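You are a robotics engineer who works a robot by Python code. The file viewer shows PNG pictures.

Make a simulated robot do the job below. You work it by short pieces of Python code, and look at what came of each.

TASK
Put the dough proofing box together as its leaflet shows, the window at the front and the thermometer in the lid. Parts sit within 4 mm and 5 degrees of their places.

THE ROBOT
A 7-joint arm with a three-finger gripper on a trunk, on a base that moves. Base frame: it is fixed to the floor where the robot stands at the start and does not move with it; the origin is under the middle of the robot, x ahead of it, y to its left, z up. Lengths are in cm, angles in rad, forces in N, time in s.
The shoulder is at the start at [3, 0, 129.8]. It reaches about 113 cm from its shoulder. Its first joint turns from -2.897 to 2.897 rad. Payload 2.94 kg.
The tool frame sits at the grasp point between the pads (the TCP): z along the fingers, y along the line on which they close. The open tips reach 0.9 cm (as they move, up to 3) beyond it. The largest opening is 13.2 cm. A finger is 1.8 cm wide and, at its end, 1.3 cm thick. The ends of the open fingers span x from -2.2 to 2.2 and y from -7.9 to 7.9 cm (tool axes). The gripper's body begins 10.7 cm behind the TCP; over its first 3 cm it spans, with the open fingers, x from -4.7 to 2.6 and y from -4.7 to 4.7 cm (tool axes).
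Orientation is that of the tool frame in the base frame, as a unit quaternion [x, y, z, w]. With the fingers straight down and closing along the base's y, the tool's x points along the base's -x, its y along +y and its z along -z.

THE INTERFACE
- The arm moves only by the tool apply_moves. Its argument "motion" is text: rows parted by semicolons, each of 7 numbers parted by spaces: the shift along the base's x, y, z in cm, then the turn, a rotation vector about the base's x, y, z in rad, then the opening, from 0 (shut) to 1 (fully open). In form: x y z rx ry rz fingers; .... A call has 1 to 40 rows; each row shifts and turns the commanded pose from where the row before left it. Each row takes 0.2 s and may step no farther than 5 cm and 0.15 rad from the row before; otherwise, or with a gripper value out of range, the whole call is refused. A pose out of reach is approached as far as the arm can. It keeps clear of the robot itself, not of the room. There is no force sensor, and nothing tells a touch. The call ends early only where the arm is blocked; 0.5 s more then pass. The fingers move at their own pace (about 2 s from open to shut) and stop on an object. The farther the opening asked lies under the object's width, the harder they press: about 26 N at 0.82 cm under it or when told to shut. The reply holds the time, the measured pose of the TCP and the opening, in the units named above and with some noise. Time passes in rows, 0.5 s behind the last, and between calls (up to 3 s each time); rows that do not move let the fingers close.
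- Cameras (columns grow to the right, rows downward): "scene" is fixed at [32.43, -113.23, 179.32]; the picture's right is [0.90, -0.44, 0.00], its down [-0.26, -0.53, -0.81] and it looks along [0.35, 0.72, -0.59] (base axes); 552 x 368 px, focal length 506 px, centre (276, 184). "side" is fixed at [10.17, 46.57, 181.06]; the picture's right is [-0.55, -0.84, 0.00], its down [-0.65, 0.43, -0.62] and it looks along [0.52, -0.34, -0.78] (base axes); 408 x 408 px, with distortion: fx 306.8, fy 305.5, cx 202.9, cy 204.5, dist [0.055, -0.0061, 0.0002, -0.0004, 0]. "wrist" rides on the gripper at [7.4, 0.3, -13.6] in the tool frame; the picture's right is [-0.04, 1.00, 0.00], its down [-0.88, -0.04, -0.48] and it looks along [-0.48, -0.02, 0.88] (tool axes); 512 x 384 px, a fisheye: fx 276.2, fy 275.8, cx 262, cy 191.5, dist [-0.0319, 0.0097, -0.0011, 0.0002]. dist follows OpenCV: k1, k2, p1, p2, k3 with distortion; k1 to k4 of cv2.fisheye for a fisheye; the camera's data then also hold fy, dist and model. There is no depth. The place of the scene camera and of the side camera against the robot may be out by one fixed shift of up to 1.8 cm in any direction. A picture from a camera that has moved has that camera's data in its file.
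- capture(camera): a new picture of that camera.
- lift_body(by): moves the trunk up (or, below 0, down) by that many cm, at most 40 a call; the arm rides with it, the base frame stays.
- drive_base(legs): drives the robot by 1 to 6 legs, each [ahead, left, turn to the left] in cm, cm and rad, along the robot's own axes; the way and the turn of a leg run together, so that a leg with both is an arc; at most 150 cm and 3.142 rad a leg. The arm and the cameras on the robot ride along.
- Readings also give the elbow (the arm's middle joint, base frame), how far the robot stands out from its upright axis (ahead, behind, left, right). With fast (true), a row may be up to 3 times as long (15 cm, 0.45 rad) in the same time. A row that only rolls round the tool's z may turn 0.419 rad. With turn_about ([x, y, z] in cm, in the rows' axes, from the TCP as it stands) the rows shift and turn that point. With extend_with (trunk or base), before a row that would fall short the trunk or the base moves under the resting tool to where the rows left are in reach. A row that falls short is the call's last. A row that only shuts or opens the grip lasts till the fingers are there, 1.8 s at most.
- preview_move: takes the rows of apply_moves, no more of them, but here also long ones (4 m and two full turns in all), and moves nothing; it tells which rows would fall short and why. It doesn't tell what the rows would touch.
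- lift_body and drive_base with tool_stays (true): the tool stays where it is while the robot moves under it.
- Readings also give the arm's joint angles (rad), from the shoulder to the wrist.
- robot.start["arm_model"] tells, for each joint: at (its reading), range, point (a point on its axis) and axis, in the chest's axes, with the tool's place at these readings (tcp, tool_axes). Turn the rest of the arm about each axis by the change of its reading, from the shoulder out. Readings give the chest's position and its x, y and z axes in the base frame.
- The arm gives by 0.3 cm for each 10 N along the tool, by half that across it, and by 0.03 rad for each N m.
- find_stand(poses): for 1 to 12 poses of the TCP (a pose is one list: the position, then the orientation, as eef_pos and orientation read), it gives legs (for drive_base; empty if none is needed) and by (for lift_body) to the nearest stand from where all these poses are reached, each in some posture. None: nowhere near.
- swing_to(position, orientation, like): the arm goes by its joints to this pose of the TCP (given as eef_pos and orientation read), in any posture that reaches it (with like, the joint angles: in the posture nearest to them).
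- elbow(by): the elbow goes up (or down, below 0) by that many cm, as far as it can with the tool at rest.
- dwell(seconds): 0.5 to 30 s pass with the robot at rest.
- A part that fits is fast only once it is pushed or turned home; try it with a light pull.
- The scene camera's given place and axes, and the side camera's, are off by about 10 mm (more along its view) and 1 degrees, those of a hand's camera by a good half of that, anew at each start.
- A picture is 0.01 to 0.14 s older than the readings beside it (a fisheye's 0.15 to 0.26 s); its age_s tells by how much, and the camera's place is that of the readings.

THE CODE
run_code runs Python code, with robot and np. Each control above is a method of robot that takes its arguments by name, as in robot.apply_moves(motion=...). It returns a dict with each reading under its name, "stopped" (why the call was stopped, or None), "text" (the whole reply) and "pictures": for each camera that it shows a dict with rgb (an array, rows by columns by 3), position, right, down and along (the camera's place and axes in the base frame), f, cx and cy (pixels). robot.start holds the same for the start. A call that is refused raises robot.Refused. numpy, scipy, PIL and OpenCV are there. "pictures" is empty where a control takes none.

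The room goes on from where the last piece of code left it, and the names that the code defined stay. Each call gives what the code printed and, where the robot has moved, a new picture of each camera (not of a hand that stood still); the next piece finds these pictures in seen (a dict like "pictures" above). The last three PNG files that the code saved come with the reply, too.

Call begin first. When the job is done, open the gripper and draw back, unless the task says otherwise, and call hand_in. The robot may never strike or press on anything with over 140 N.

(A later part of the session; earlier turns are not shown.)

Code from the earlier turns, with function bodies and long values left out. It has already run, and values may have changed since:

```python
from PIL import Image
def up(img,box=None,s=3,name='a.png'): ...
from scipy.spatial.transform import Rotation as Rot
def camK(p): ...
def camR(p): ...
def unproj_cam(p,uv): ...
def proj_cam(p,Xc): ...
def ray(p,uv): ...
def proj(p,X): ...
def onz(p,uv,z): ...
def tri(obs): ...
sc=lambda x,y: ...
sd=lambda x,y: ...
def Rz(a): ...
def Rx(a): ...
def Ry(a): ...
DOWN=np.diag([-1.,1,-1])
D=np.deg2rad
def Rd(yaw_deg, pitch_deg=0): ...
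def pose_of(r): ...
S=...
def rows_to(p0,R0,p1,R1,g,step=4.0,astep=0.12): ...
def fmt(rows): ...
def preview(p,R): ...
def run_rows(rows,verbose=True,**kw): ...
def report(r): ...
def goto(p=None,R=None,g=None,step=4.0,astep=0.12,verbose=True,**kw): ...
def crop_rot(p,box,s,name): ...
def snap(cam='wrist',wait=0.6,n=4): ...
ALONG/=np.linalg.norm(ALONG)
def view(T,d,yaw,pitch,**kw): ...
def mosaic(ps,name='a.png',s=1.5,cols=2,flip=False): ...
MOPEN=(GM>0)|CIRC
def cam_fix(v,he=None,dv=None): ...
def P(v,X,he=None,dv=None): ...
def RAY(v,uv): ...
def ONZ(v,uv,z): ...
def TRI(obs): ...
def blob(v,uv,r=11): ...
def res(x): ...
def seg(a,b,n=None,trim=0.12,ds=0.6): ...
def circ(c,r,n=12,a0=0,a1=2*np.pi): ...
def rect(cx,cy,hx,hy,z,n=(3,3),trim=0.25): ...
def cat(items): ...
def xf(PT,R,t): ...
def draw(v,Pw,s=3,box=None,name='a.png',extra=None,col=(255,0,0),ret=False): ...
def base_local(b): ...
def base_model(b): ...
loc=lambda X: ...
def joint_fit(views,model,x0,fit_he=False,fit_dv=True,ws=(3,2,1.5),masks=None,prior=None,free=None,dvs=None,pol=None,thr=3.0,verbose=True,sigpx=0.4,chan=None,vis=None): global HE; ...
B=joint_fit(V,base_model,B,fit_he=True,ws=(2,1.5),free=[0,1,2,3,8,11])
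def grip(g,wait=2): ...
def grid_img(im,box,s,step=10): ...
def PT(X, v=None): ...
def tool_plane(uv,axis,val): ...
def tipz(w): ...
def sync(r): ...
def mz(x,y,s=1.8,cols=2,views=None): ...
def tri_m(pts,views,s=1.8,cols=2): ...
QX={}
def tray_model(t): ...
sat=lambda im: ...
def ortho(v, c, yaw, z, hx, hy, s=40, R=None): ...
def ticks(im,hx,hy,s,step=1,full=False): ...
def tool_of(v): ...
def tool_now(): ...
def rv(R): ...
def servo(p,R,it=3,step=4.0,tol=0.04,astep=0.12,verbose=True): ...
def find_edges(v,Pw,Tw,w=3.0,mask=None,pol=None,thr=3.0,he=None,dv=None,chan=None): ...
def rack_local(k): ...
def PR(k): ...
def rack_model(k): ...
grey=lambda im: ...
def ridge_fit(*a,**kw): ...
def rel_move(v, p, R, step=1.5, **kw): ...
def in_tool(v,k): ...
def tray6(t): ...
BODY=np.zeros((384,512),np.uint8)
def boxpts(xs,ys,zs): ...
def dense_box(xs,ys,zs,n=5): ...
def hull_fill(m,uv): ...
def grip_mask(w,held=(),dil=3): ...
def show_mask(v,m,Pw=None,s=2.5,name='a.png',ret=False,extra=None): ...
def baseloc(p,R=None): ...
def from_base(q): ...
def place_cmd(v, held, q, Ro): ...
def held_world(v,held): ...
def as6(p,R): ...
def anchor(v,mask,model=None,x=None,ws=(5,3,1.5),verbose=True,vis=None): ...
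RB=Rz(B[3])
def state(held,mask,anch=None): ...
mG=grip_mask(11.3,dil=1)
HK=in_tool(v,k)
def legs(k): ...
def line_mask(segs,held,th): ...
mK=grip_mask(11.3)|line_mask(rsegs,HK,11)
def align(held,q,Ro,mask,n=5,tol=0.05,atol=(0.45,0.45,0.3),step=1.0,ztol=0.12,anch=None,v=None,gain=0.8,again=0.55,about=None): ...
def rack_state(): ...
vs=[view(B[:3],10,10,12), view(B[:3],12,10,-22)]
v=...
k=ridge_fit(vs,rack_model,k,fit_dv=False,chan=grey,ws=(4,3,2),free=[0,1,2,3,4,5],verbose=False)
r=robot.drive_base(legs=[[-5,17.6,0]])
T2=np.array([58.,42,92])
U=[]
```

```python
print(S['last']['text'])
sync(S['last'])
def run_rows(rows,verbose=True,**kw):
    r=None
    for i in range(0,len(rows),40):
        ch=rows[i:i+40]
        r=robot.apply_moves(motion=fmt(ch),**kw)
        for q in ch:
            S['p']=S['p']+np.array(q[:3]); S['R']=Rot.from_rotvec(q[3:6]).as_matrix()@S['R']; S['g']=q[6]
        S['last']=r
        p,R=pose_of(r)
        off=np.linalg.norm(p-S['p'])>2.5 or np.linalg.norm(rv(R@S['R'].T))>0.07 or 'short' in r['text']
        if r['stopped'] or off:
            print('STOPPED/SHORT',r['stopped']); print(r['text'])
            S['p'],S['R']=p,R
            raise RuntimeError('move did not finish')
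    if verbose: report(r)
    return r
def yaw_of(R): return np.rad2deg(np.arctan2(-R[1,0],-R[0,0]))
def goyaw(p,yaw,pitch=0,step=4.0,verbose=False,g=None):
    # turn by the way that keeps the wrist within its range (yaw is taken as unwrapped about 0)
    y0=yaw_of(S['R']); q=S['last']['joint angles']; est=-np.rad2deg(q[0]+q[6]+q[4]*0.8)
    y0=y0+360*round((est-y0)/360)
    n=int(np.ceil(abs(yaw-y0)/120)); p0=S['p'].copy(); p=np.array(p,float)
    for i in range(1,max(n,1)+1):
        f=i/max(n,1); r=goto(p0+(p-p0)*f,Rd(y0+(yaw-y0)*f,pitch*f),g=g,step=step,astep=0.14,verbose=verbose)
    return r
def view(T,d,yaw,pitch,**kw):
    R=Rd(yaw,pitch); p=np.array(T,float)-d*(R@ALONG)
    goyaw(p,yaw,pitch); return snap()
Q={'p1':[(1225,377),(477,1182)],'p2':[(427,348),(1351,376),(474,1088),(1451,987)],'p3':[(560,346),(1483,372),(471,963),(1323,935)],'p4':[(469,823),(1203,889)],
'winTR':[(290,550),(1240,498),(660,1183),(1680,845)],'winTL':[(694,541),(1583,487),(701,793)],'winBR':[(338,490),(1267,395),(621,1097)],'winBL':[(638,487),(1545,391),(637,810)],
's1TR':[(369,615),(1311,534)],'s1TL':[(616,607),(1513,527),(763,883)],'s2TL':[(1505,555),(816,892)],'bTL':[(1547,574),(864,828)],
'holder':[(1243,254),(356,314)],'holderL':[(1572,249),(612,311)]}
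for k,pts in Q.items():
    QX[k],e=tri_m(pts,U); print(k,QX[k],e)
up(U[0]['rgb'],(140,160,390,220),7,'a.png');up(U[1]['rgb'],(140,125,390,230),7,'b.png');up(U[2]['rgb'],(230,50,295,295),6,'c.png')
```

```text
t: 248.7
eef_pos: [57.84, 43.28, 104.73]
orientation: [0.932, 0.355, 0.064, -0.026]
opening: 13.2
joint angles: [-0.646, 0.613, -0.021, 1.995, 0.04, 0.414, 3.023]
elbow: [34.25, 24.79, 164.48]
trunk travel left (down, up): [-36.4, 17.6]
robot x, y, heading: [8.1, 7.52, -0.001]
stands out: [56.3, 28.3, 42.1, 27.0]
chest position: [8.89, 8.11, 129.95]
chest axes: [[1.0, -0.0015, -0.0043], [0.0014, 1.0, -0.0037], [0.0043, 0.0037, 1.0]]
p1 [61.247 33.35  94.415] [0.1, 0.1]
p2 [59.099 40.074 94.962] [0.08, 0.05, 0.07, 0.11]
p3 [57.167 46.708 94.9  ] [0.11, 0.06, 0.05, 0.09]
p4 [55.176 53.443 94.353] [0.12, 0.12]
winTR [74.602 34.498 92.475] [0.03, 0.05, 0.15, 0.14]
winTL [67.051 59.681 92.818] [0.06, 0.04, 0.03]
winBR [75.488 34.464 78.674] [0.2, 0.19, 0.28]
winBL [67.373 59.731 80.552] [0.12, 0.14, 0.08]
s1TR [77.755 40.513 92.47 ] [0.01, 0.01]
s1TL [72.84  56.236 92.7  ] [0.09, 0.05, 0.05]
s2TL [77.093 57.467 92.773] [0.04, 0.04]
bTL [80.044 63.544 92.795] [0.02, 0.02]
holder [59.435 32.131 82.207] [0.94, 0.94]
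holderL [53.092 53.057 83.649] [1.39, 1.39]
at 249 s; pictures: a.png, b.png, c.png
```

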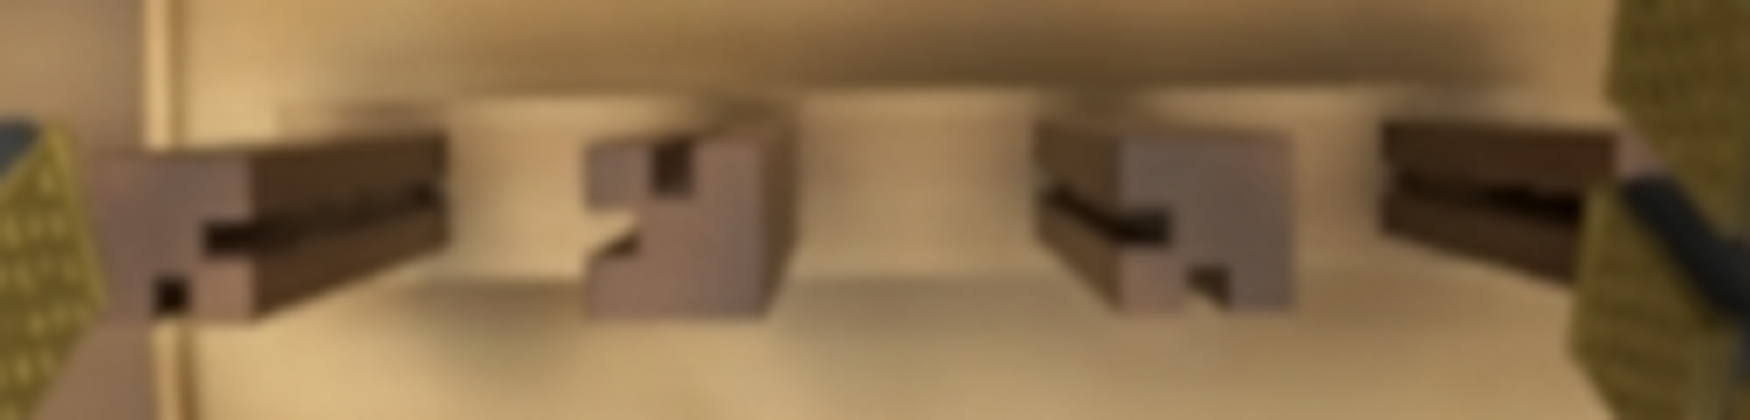

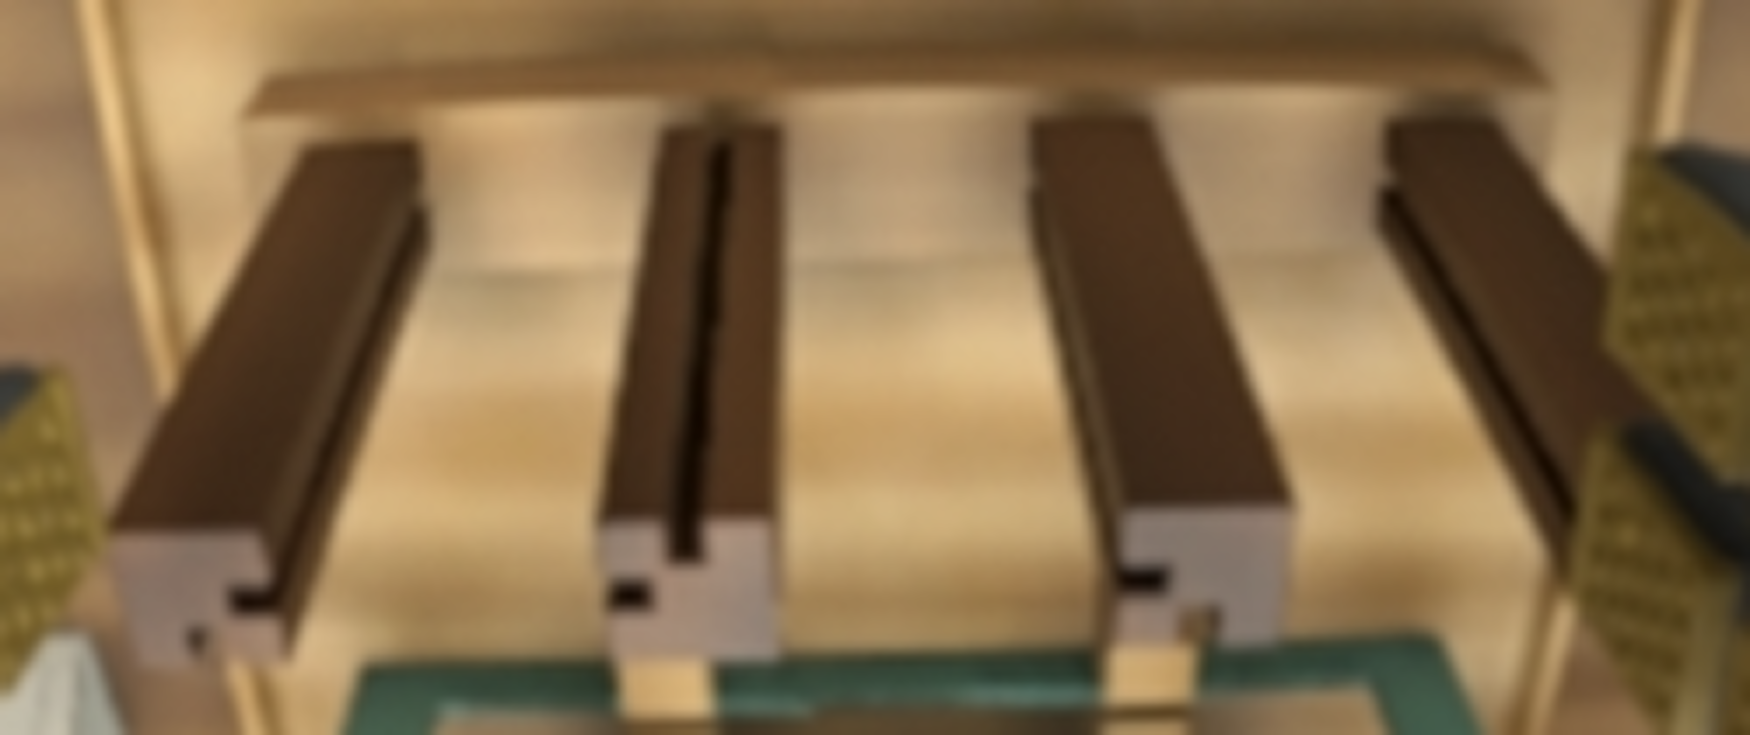

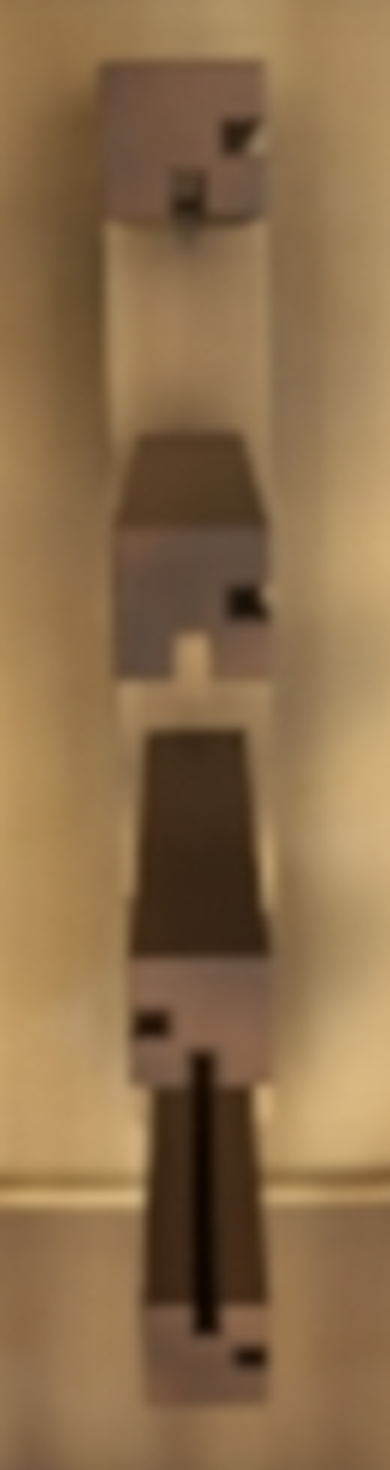

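```python
def occluded(o,Pw,boxes,shrink=0.04):
    occ=np.zeros(len(Pw),bool)
    for c,R,h in boxes:
        a=(o-c)@R; d=(Pw-c)@R-a; h=np.array(h)-shrink
        with np.errstate(divide='ignore',invalid='ignore'):
            t1=(-h-a)/d; t2=(h-a)/d
        tn=np.nanmax(np.minimum(t1,t2),1); tf=np.nanmin(np.maximum(t1,t2),1)
        occ|=(tn<tf)&(tn<1)&(tf>0)
    return occ
def post_local(hw,L,nv=8,top=True,bottom=True):
    it=[]
    for a in range(4):
        Rr=Rz(a*np.pi/2)
        zs=([0] if top else [])+([-L] if bottom else [])
        for z in zs:
            for s0,s1 in((-0.85,-0.45),(0.45,0.85)):
                it.append(xf(seg((hw,s0*hw,z),(hw,s1*hw,z),2,0.1),Rr,0))
        it.append(xf(seg((hw,hw,0),(hw,hw,-L),nv,0.07),Rr,0))
    return cat(it)
def posts_model(x):
    hw,L=x[:2]
    return cat([xf(post_local(hw,L),PR(x[2+6*i:8+6*i]),x[2+6*i:5+6*i]) for i in range(4)])
def post_box(k,hw,L): R=PR(k); return (k[:3]+R@[0,0,-L/2],R,(hw,hw,L/2))
def posts_vis(x,v,Pw):
    return ~occluded(cam_fix(v)[0],Pw,[post_box(x[2+6*i:8+6*i],x[0],x[1]) for i in range(4)])
print(tri_m([(1229,263),(1229,263)],U) if 0 else '', TRI([(U[1],((665+.5)/7-.5+140,(128+.5)/7-.5+125)),(U[2],((147+.5)/6-.5+230,(731+.5)/6-.5+50))]))
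print(TRI([(U[1],((780+.5)/7-.5+140,(125+.5)/7-.5+125)),(U[2],((147+.5)/6-.5+230,(731+.5)/6-.5+50))]))
print(TRI([(U[1],((775+.5)/7-.5+140,(516+.5)/7-.5+125)),(U[2],((130+.5)/6-.5+230,(957+.5)/6-.5+50))]))
x=np.r_[1.2,13,np.concatenate([np.r_[59.1-1.97*(i-1),40.05+6.7*(i-1),94.9,D(16.5),0,0] for i in range(4)])]
pri=lambda x:np.concatenate([x[6+6*i:8+6*i]/0.02 for i in range(4)])
PX=joint_fit(U,posts_model,x,ws=(5,3,2,1.5),vis=posts_vis,prior=pri,thr=2)
print(PX[:2]); print(np.c_[PX[2:].reshape(4,6)[:,:3],np.rad2deg(PX[2:].reshape(4,6)[:,3:])])
def vis_draw(v,model,x,vis,s,box,**kw):
    Pw=model(x)[0]; return draw(v,Pw[vis(x,v,Pw)],s,box,**kw)
Image.fromarray(np.vstack([vis_draw(U[0],posts_model,PX,posts_vis,6,(140,160,390,220),ret=True),vis_draw(U[1],posts_model,PX,posts_vis,6,(140,125,390,230),ret=True),vis_draw(U[3],posts_model,PX,posts_vis,6,(130,80,380,210),ret=True)])).save('a.png')
```

```text
(array([58.462, 39.502, 79.961]), [0.98, 0.98])
(array([57.75 , 40.841, 81.831]), [0.02, 0.02])
(array([57.739, 40.897, 94.773]), [0.02, 0.02])
fit [ 1.179 13.229 61.094 33.309 94.852  0.278 -0.003 -0.009 59.152 40.041 94.841  0.27  -0.002 -0.003 57.195 46.789 94.854  0.285  0.     0.001 55.234 53.522
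 94.935  0.285 -0.001  0.006] 
 sd [0.005 0.098 0.047 0.058 0.106 0.005 0.002 0.002 0.04  0.04  0.101 0.005 0.002 0.002 0.037 0.036 0.101 0.005 0.002 0.001 0.037 0.05  0.112 0.006 0.002 0.002] 
 n,rms [(161, 0.28), (162, 0.32), (140, 0.2), (178, 0.28)]
[ 1.179 13.229]
[[61.094 33.309 94.852 15.91  -0.188 -0.504]
 [59.152 40.041 94.841 15.486 -0.131 -0.158]
 [57.195 46.789 94.854 16.336  0.006  0.035]
 [55.234 53.522 94.935 16.343 -0.034  0.357]]
at 249 s; pictures: a.png
```

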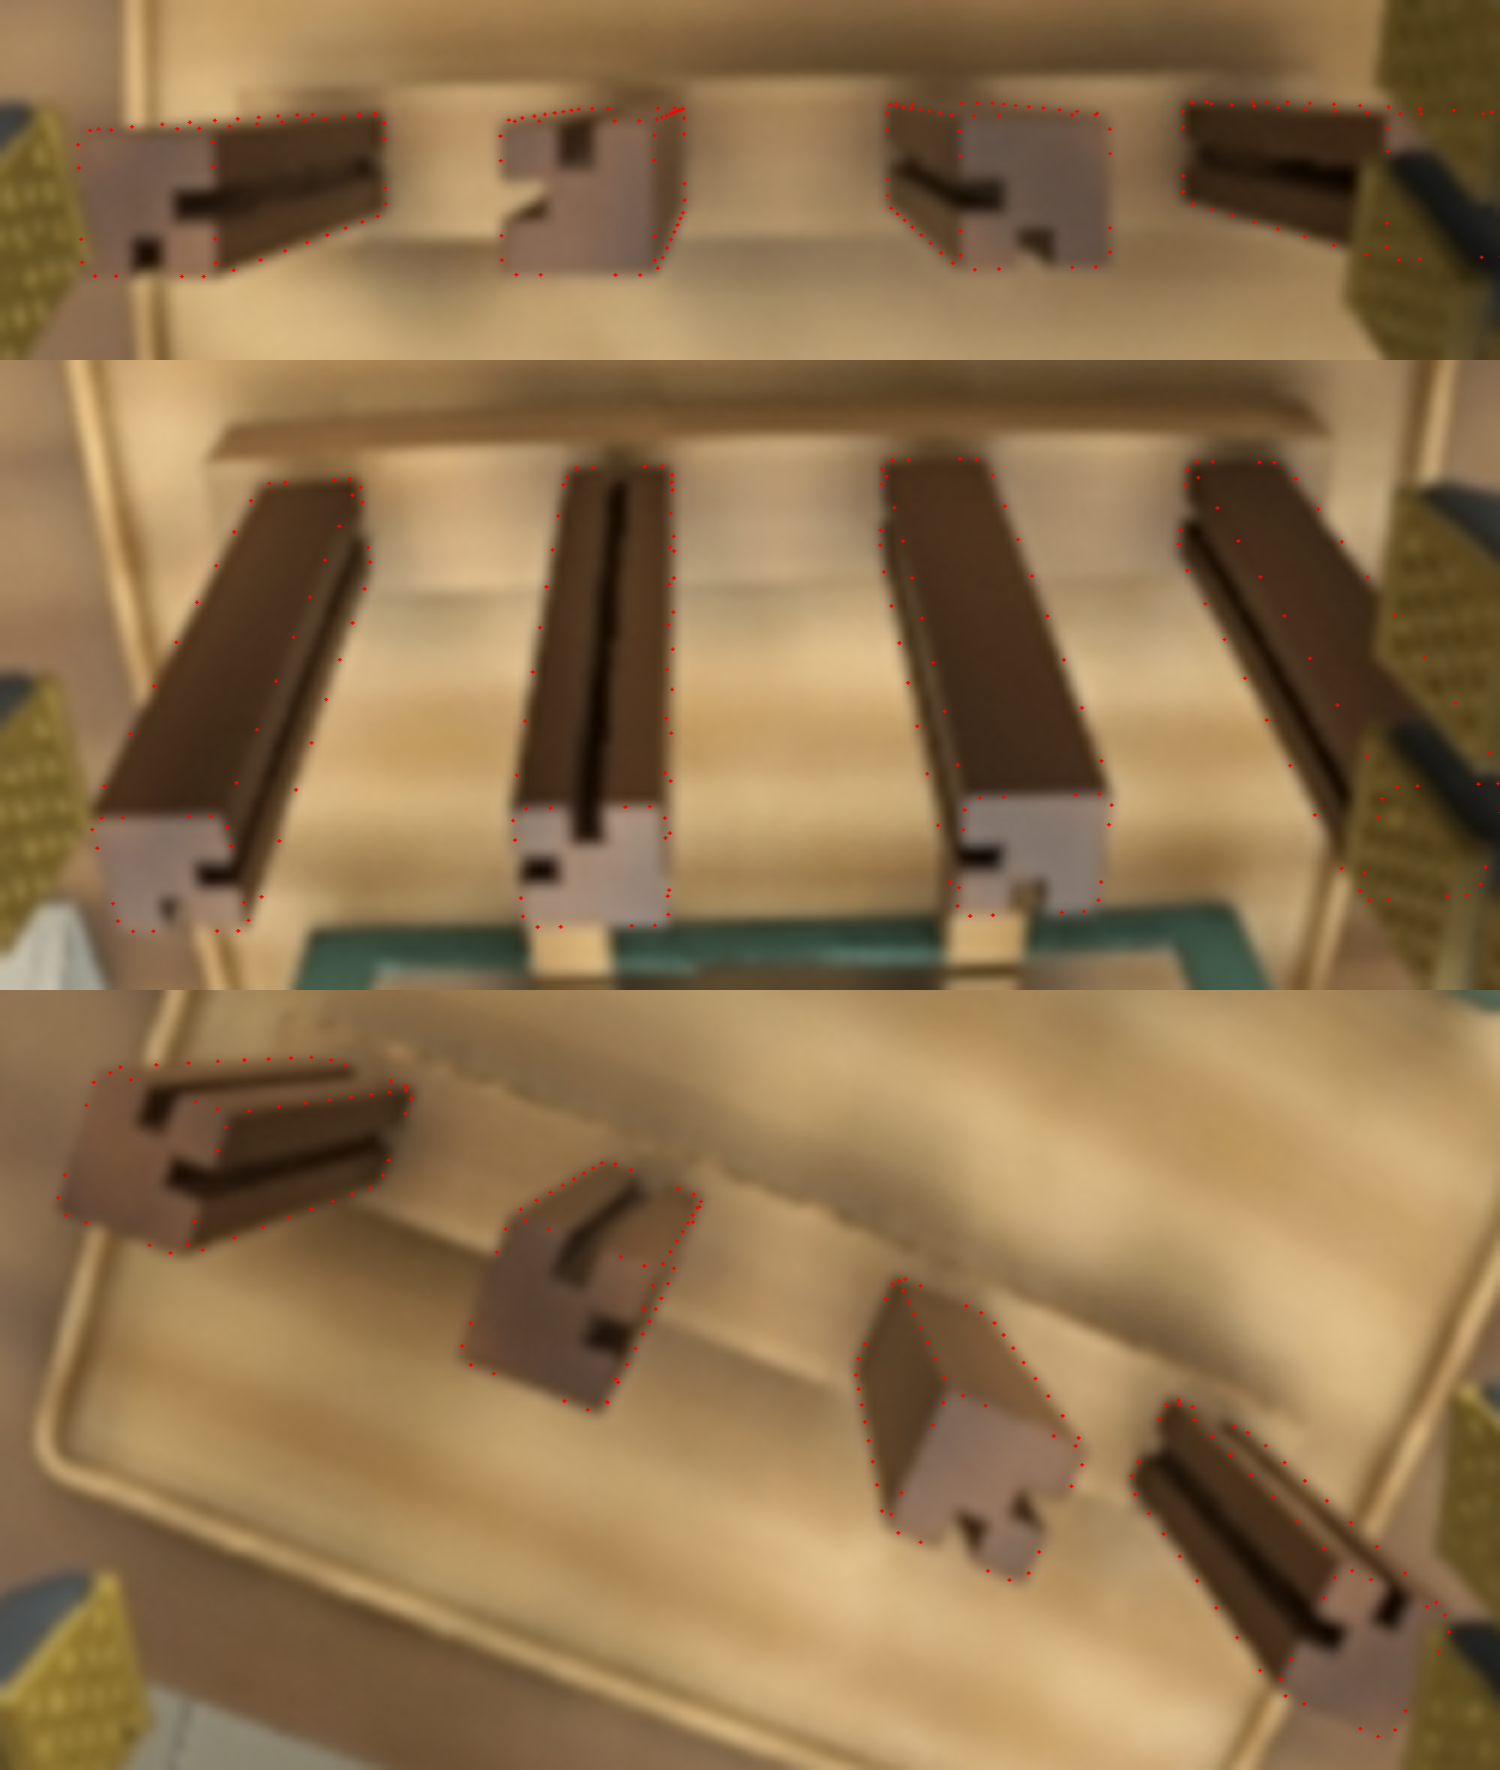

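```python
HW,PL=1.18,13.2
POSTS=[PX[2+6*i:8+6*i].copy() for i in range(4)]
def post1(k): return xf(post_local(HW,PL,12),PR(k),k[:3])
def fit_post(v,k,others=(),mask=None,ws=(5,3,1.5),free=(0,1,2,3,4,5),k0=None,sig=(1,1,0.15,0.02,0.01,0.01)):
    k0=k.copy() if k0 is None else k0
    vis=lambda x,v,Pw:~occluded(cam_fix(v)[0],Pw,[post_box(x,HW,PL)]+[post_box(o,HW+.1,PL) for o in others])
    k=joint_fit([v],post1,k,fit_dv=False,ws=ws,vis=vis,masks=[mask],free=list(free),prior=lambda x:(x-k0)/np.array(sig),thr=2,verbose=False)
    Pw,Tw=post1(k); m=vis(k,v,Pw); e,nr,ok,b=find_edges(v,Pw,Tw,1.5,mask,thr=2); ok&=m
    v['dots']=Pw[m]; v['q']=(int(ok.sum()),round(float(np.median(np.abs(((P(v,Pw)-e)*nr).sum(1)[ok]))*1.48),2))
    return k
def ang_in_tool(h,Rn): return np.rad2deg(rv(h[1]@Rn.T))
def hover_post(i,dyaw,left):
    k=POSTS[i].copy(); yaw=16.1+dyaw
    goyaw([k[0],k[1],max(S['p'][2],104)],yaw,g=4.6/13.2)
    servo([k[0],k[1],k[2]+4.0],Rd(yaw),it=1)
    v=snap(); oth=[POSTS[j] for j in left if j!=i]
    k=fit_post(v,k,oth,grip_mask(4.6,dil=1)); print(k[:3],np.rad2deg(k[3:]),v['q'],'in tool',in_tool(v,k)[0])
    return v,k,oth,yaw
v,k,oth,yaw=hover_post(1,0,[0,1,2,3])
show_mask(v,grip_mask(4.6,dil=1),v['dots'],3)
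```

```text
servo at [59.203 39.891 98.939] err [ 0.051 -0.15   0.098] [-0.05 -0.04 -0.14] eef [59.21, 40.06, 98.9] q [-0.597, 0.698, 0.08, 1.848, -0.005, 0.508, 0.321]
[59.109 40.078 94.873] [16.175 -0.021  0.09 ] (45, 0.18) in tool [0.014 0.209 4.087]
at 256 s; pictures: scene, wrist, side, a.png
```

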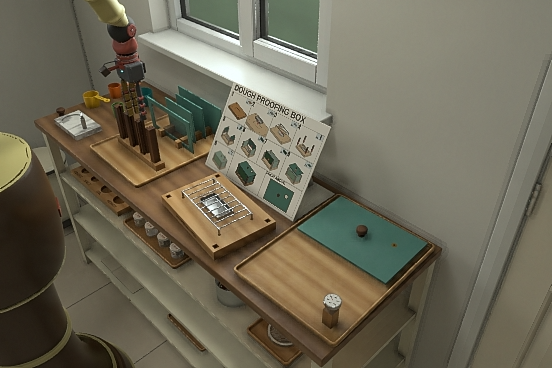

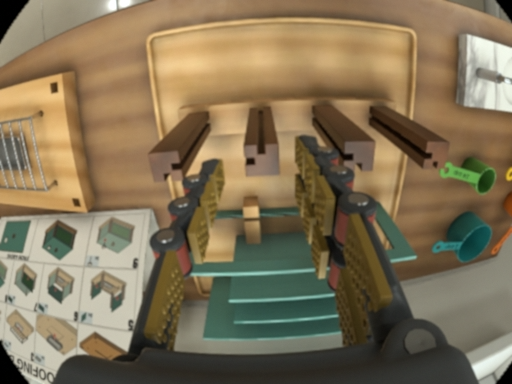

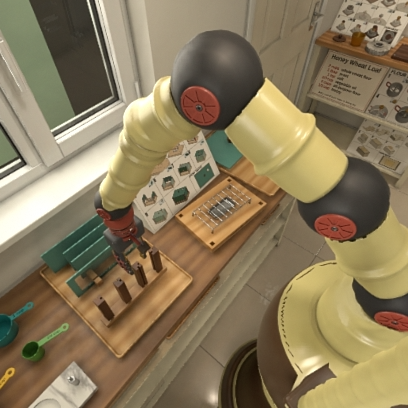

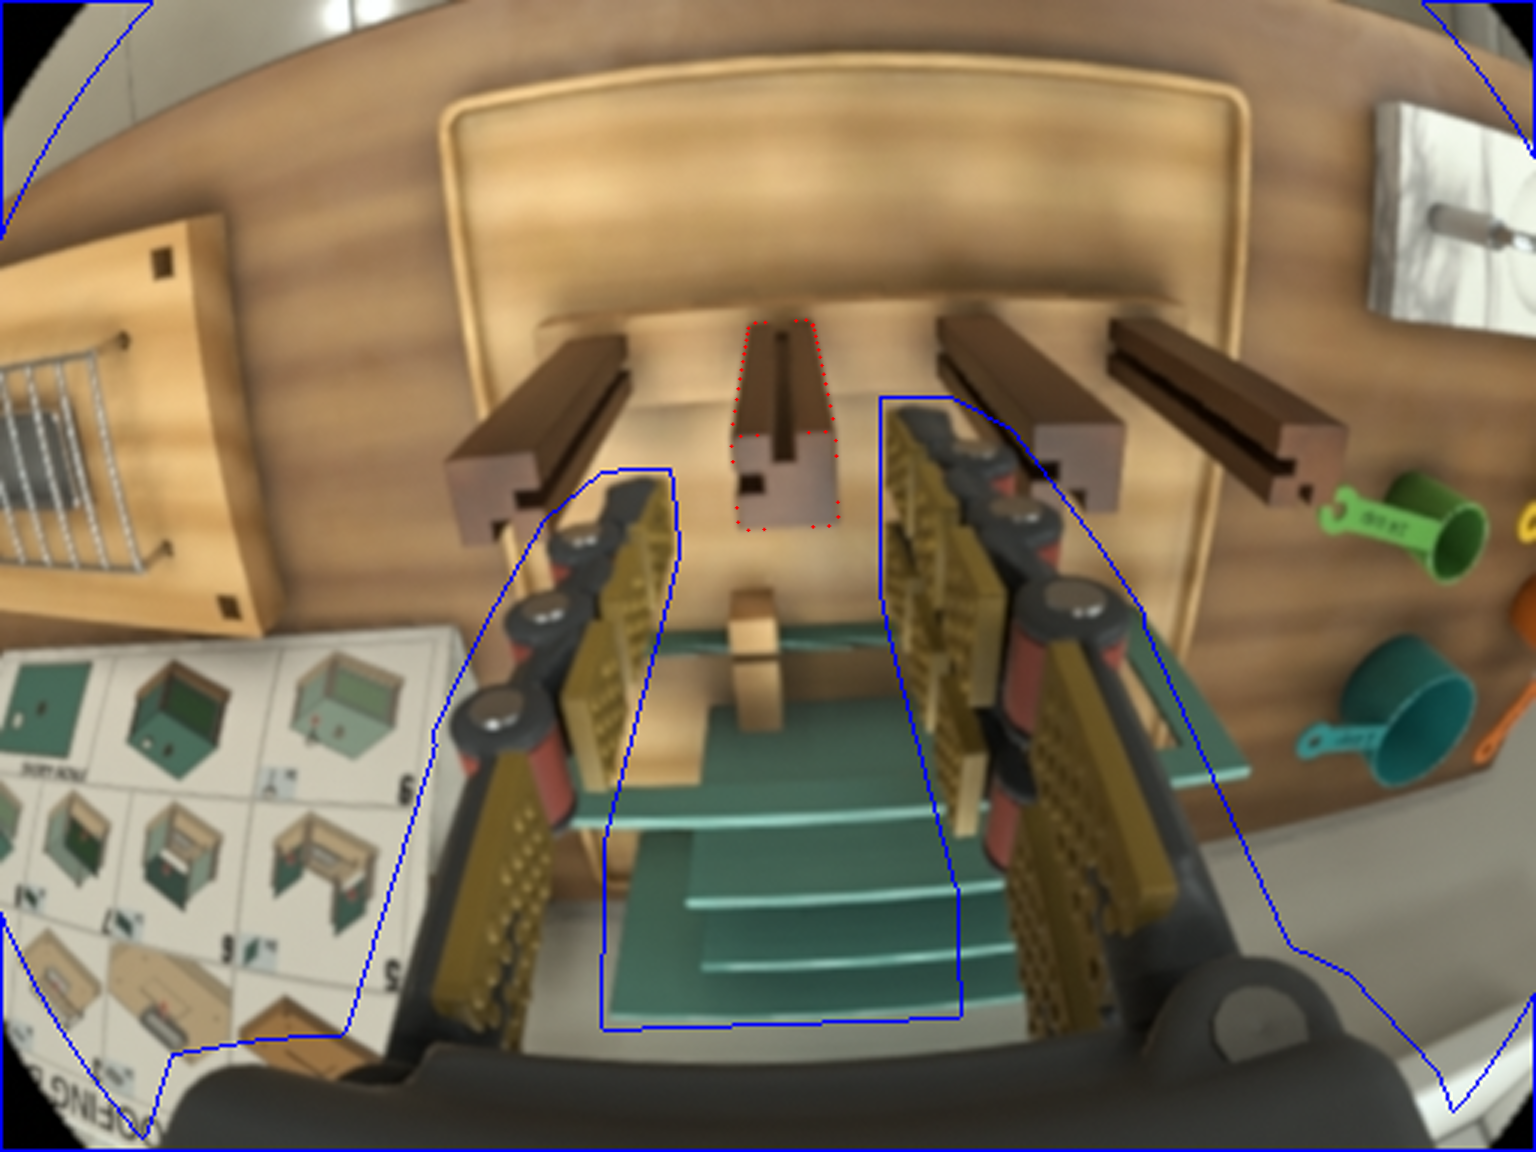

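```python
def descend_post(v,k,oth,yaw,i,zt=-1.5):
    for it in range(4):
        Rg=Rd(yaw)
        if it==0: rel_move(v,k[:3]+[0,0,zt],Rg,step=1.5,verbose=False)
        else:
            pc,Rc=tool_of(v); rel_move(v,pc+0.85*(k[:3]+[0,0,zt]-pc),Rc,step=1.5,verbose=False)
        v=snap(); k=fit_post(v,k,oth,grip_mask(4.6,dil=0),k0=POSTS[i]); h=in_tool(v,k)
        print(k[:3],np.rad2deg(k[3:]),v['q'],'in tool',h[0],ang_in_tool(h,Rd(yaw).T@Rz(D(16.1))))
        if abs(h[0][0])<0.12 and abs(h[0][1])<0.07: break
    return v,k,h
v,k,h=descend_post(v,k,oth,yaw,1)
r=grip(1.5/13.2,4); report(r)
va=snap(); k=fit_post(va,k,oth,BODY>0,k0=POSTS[1]); HP=in_tool(va,k); print(va['q'],HP[0],ang_in_tool(HP,DOWN))
goto(S['p']+[0,0,3],step=0.6)
v=snap(); k=as6(*held_world(v,HP)); k=fit_post(v,k,(),BODY>0); HP2=in_tool(v,k); print(v['q'],HP2[0],ang_in_tool(HP2,DOWN))
mosaic([draw(va,va['dots'],4,(170,70,370,290),ret=True),draw(v,v['dots'],4,(170,70,370,290),ret=True)],s=1)
```

```text
[59.109 40.164 94.888] [15.939 -0.023 -0.013] (45, 0.14) in tool [-0.184 -0.054 -1.826] [0.059 0.03  0.492]
[59.013 40.162 94.993] [16.166 -0.051  0.083] (45, 0.14) in tool [ 0.022 -0.053 -1.511] [0.05  0.086 0.285]
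t 261.3 pos [58.94 40.29 93.37] err [-0.005 -0.063 -0.025] rot err deg [-0.5  -0.13  0.21] open 2.4 q [-0.6, 0.784, 0.122, 1.805, 0.002, 0.426, 0.311]
(45, 0.22) [-0.054  0.084 -1.408] [0.957 0.123 0.538]
t 263.4 pos [58.99 40.12 96.54] err [ 0.045 -0.233  0.145] rot err deg [-0.5  -0.13  0.21] open 2.4 q [-0.599, 0.73, 0.11, 1.826, 0.002, 0.469, 0.309]
(44, 0.19) [-0.048  0.071 -1.421] [0.882 0.018 0.581]
at 264 s; pictures: scene, wrist, side, a.png
```

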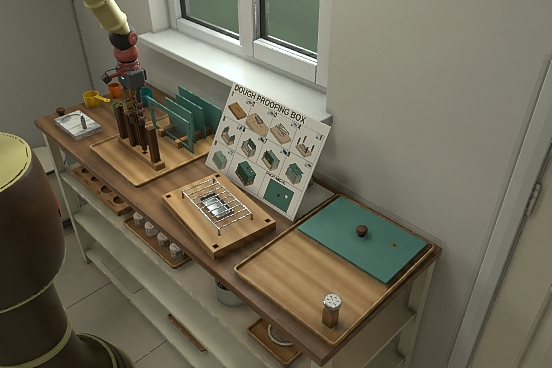

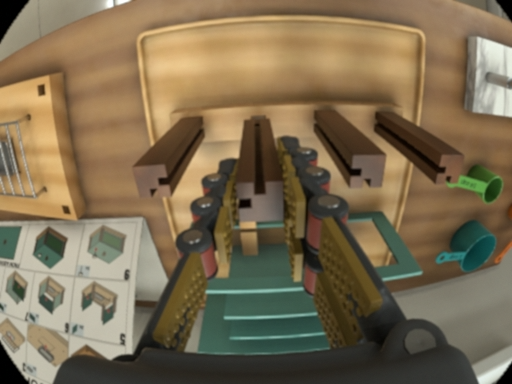

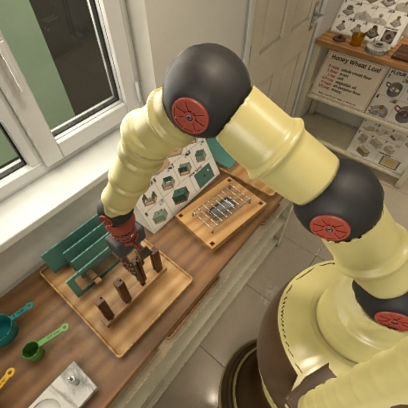

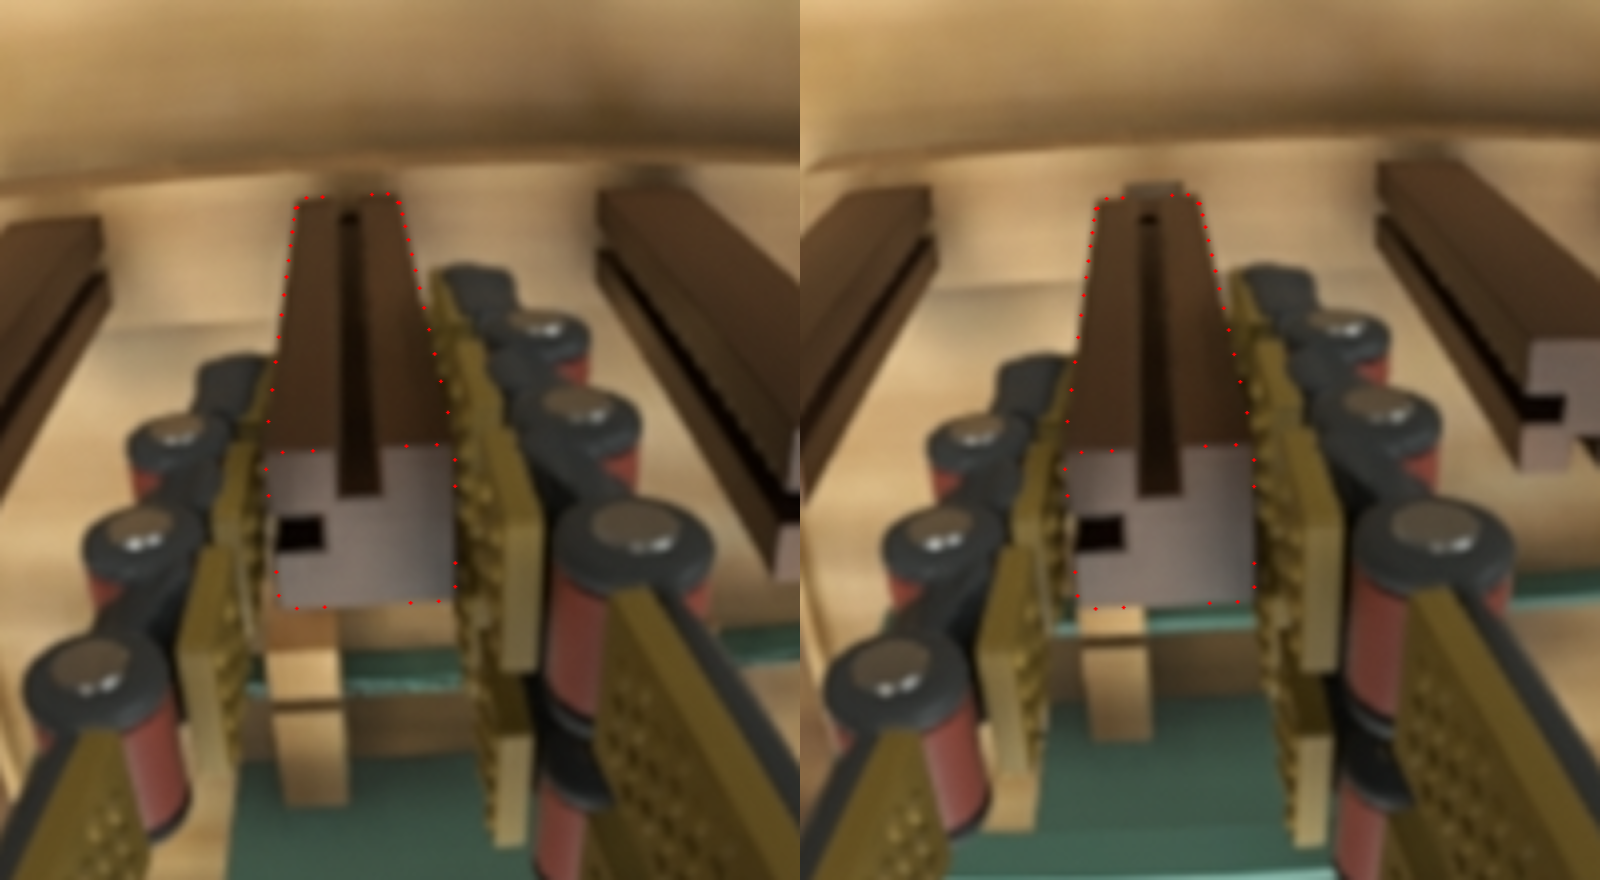

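```python
HP=HP2
goto(S['p']+[0,0,16],step=3,verbose=False)
goto([62,10,113],Rd(10),step=3,verbose=False)
goto(from_base([-2,-18,23]),Rd(10),step=3)
v=snap(); a=snap('scene',0,12); b=snap('side',0,12)
k=as6(*held_world(v,HP)); k=fit_post(v,k,(),BODY>0); HP3=in_tool(v,k); print(v['q'],HP3[0],ang_in_tool(HP3,DOWN))
tip=k[:3]+PR(k)@[0,0,-PL]
u=P(a,tip)[0].astype(int); u2=P(b,tip)[0].astype(int); print(u,u2,tip)
mosaic([a['rgb'][u[1]-50:u[1]+25,u[0]-30:u[0]+30],b['rgb'][u2[1]-50:u2[1]+25,u2[0]-30:u2[0]+30]],'a.png',12)
```

```text
t 271.9 pos [ 71.44 -18.04 105.37] err [ 0.112  0.027 -0.122] rot err deg [-0.48  0.19 -0.36] open 2.4 q [0.4, 0.695, 0.103, 1.585, -0.012, 0.752, -0.562]
(40, 0.4) [ 0.223  0.107 -1.789] [ 0.781 -0.678  0.77 ]
[251 213] [254 170] [ 71.554 -18.245  94.124]
at 272 s; pictures: scene, wrist, side, a.png
```

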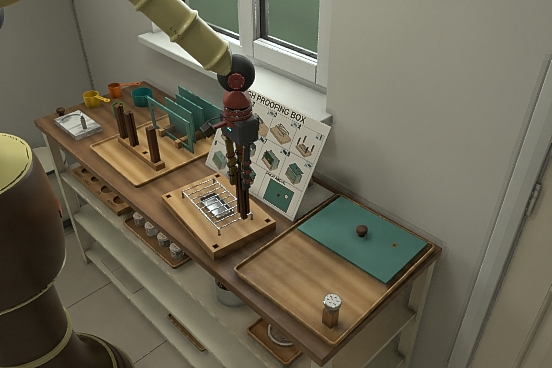

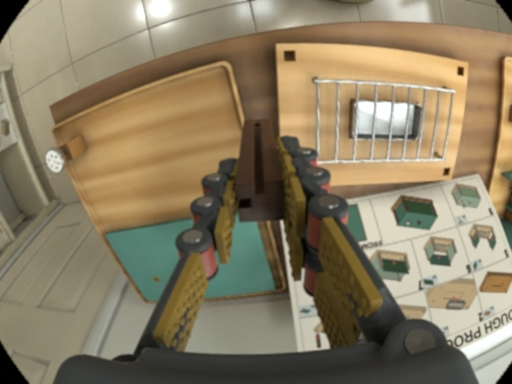

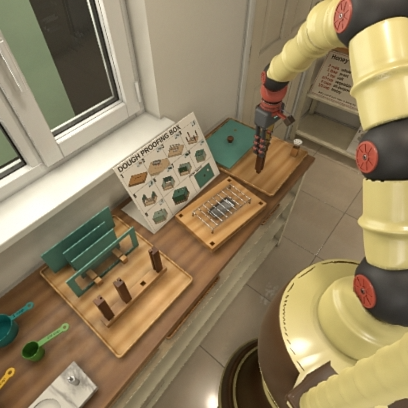

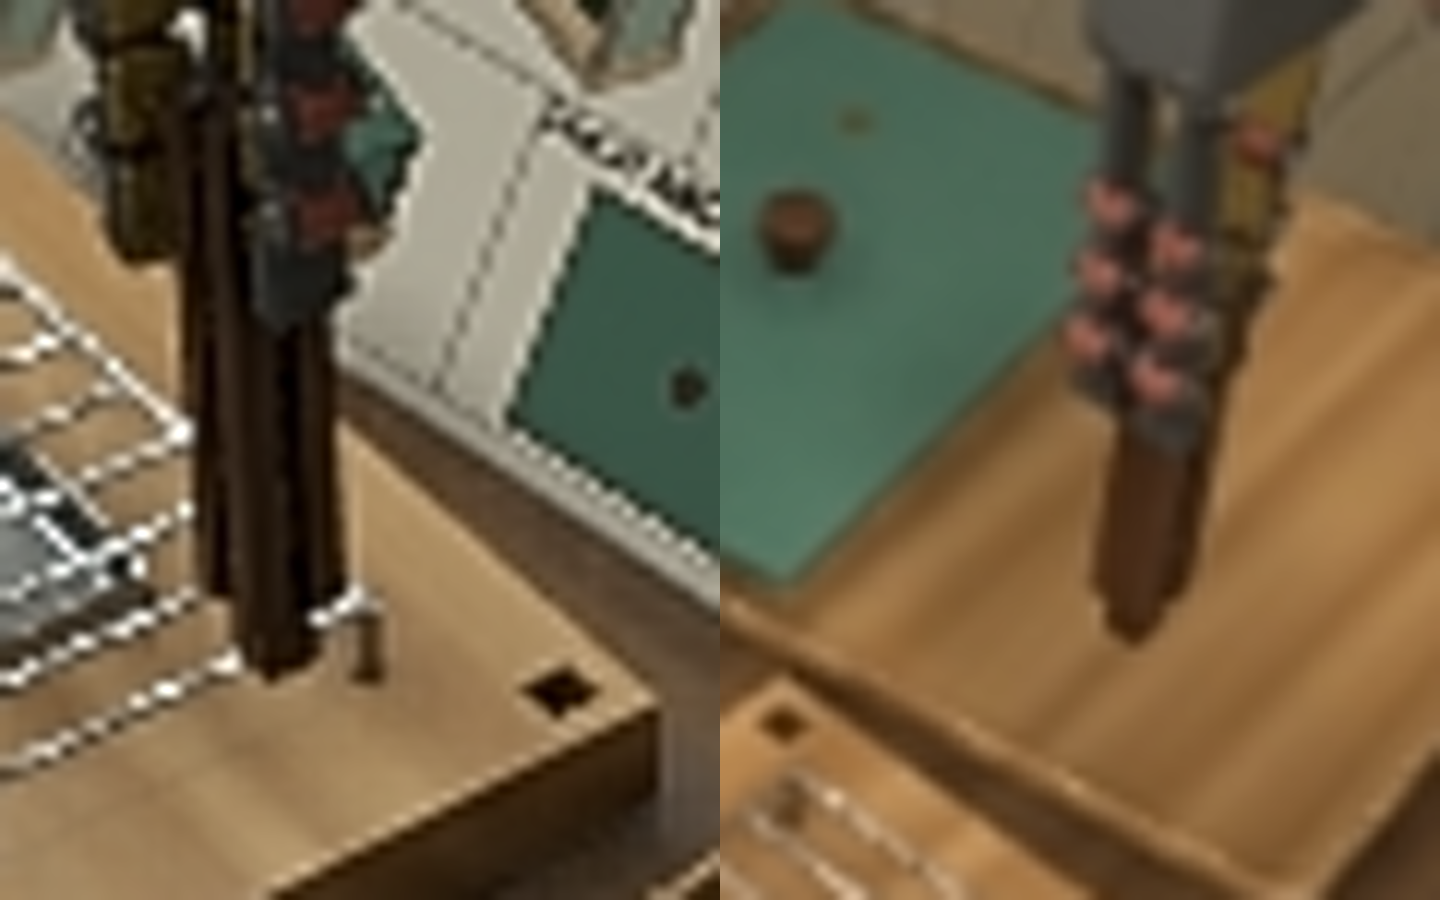

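```python
TEN=2.0
def base2_local():
    it=rect(0,0,10.5,15.5,0,(30,44),0.015)
    for sx in(-1,1):
        for sy in(-1,1): it+=rect(sx*8.8,sy*13.8,0.698,0.698,0,(3,3),0.28)
    return cat(it)
B2L=base2_local()
def base2(b): return xf(B2L,Rz(b[3]),b[:3])
BOXES=[]  # things standing on the base
def vis2(x,v,Pw): return ~occluded(cam_fix(v)[0],Pw,BOXES,-0.25)
def anchor2(v,mask,verbose=True): return anchor(v,mask,base2,B,verbose=verbose,vis=vis2)
def post_mask(HP,w=2.4): return grip_mask(w,[dense_box((-1.2,1.2),(-1.2,1.2),(-PL,0))@HP[1].T+HP[0]],dil=3)
def tip_of(HP): return (HP[0]+HP[1]@[0,0,-PL-TEN],HP[1])
goto(from_base([4,5,24]),Rd(10),step=3,verbose=False)
HTip=tip_of(HP); p,R=place_cmd(None,HTip,[8.8,13.8,3.0],RB)
goto(p+[0,0,3],R,step=3,verbose=False); servo(p,R,it=1)
v=snap(); mP=post_mask(HP); anchor2(v,mP)
k=as6(*held_world(v,HP)); k=fit_post(v,k,(),BODY>0,sig=(0.15,0.3,0.08,0.02,0.01,0.02)); HP3=in_tool(v,k); print(v['q'],HP3[0],ang_in_tool(HP3,DOWN),tip_of(HP3)[0],tip_of(HP)[0])
print(baseloc(*held_world(v,tip_of(HP3))))
show_mask(v,mP,np.vstack([base2(B)[0],v['dots']]),3)
```

```text
servo at [76.837 15.168 99.358] err [0.469 0.094 0.087] [-0.02  0.22  0.06] eef [76.69, 15.02, 99.26] q [-0.106, 0.759, 0.178, 1.524, 0.026, 0.679, -0.103]
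anchor dv [ 0.05 -0.2  -0.01] [ 0.02  0.13 -0.09] n 115 mad 0.13
(44, 0.26) [-0.046  0.06  -1.435] [ 0.799 -0.01   0.306] [-0.048 -0.151 13.763] [-0.042 -0.163 13.778]
(array([ 9.18 , 13.627,  3.089]), array([0.151, 0.299, 0.245]))
at 278 s; pictures: scene, wrist, side, a.png
```

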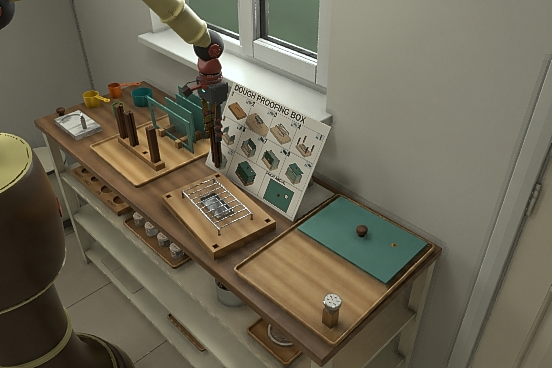

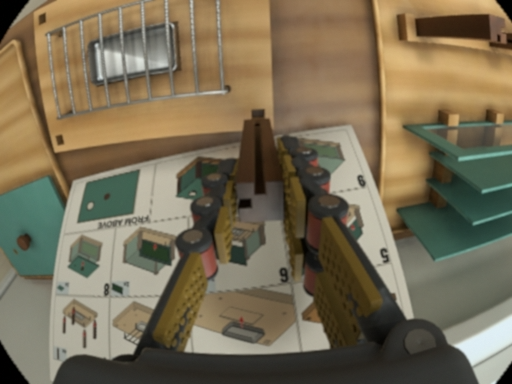

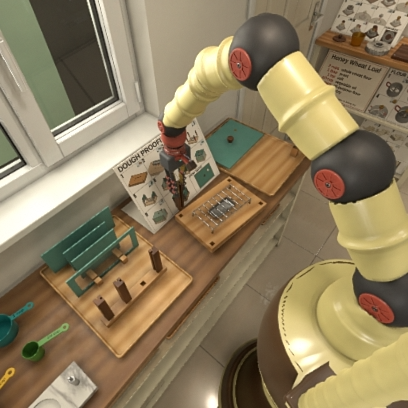

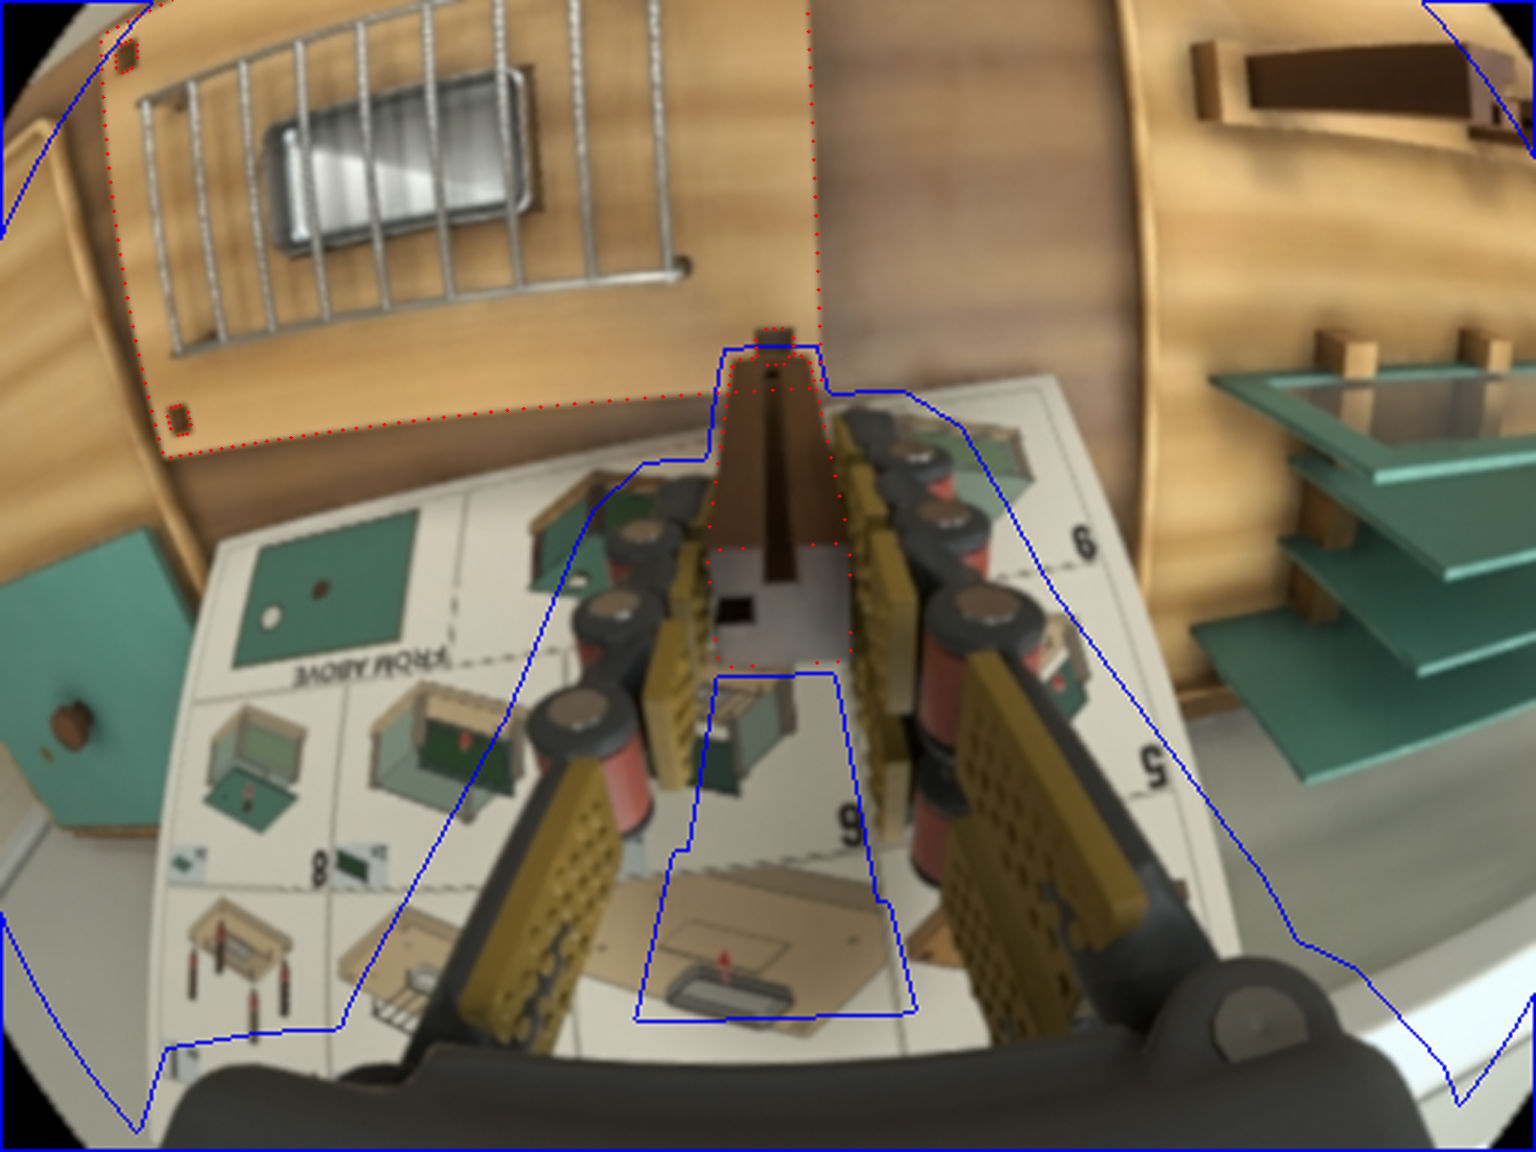

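```python
HP=((HP[0]+HP3[0])/2,Rot.from_matrix([HP[1],HP3[1]]).mean().as_matrix()); HTip=tip_of(HP)
v=align(HTip,[8.8,13.8,0.5],RB,mP,n=7,tol=0.035,atol=(0.45,0.45,0.4),anch=anchor2,v=v)
def post_state(HP,mP):
    v=snap(); anchor2(v,mP,verbose=False); k=as6(*held_world(v,HP)); k=fit_post(v,k,(),BODY>0,sig=(0.15,0.3,0.3,0.02,0.02,0.02)); h=in_tool(v,k)
    a=baseloc(*held_world(v,tip_of(HP))); b=baseloc(*held_world(v,tip_of(h)))
    print(' rigid tip',a[0].round(2),a[1].round(2),'| seen tip',b[0].round(2),b[1].round(2),'top in tool',h[0].round(2),'cmd z',round(S['p'][2],2),'eef z',v['read']['eef_pos'][2],'dv',v['dv'][:3].round(2))
    return v,a,b
for dz in(-0.4,-0.4):
    goto(S['p']+[0,0,dz],step=0.2,verbose=False); v,a,b=post_state(HP,mP)
draw(v,None,6,(190,70,330,200),'a.png')
```

```text
align 0 err [ 0.377 -0.178  2.582] [0.11 0.31 0.11] dv [ 0.05 -0.2  -0.01]
 align 1 err [-0.145 -0.171  0.173] [0.14 0.22 0.14] dv [ 0.14 -0.06  0.1 ]
 align 2 err [-0.107  0.017 -0.007] [0.14 0.2  0.13] dv [ 0.03 -0.08  0.14]
 align 3 err [ 0.052 -0.03   0.005] [0.15 0.17 0.15] dv [0.06 0.02 0.13]
 align 4 err [0.053 0.017 0.001] [0.16 0.18 0.15] dv [0.07 0.01 0.13]
 align 5 err [0.05  0.022 0.004] [0.16 0.18 0.16] dv [0.06 0.01 0.13]
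 align 6 err [ 0.056  0.016 -0.007] [0.15 0.19 0.15] dv [0.07 0.02 0.12]
 align 7 err [-0.064 -0.002 -0.007] [0.15 0.23 0.16] dv [ 0.13 -0.12  0.  ]
 rigid tip [ 8.71 13.85  0.18] [0.14 0.17 0.16] | seen tip [ 8.69 13.83  0.19] [ 0.05  0.25 -0.5 ] top in tool [-0.05  0.07 -1.43] cmd z 96.2 eef z 96.32 dv [ 0.11 -0.13  0.06]
 rigid tip [ 8.63 13.83 -0.2 ] [0.24 0.15 0.19] | seen tip [ 8.62 13.81 -0.21] [ 0.16  0.24 -0.37] top in tool [-0.06  0.07 -1.41] cmd z 95.8 eef z 95.96 dv [ 0.01 -0.09  0.13]
at 290 s; pictures: scene, wrist, side, a.png
```

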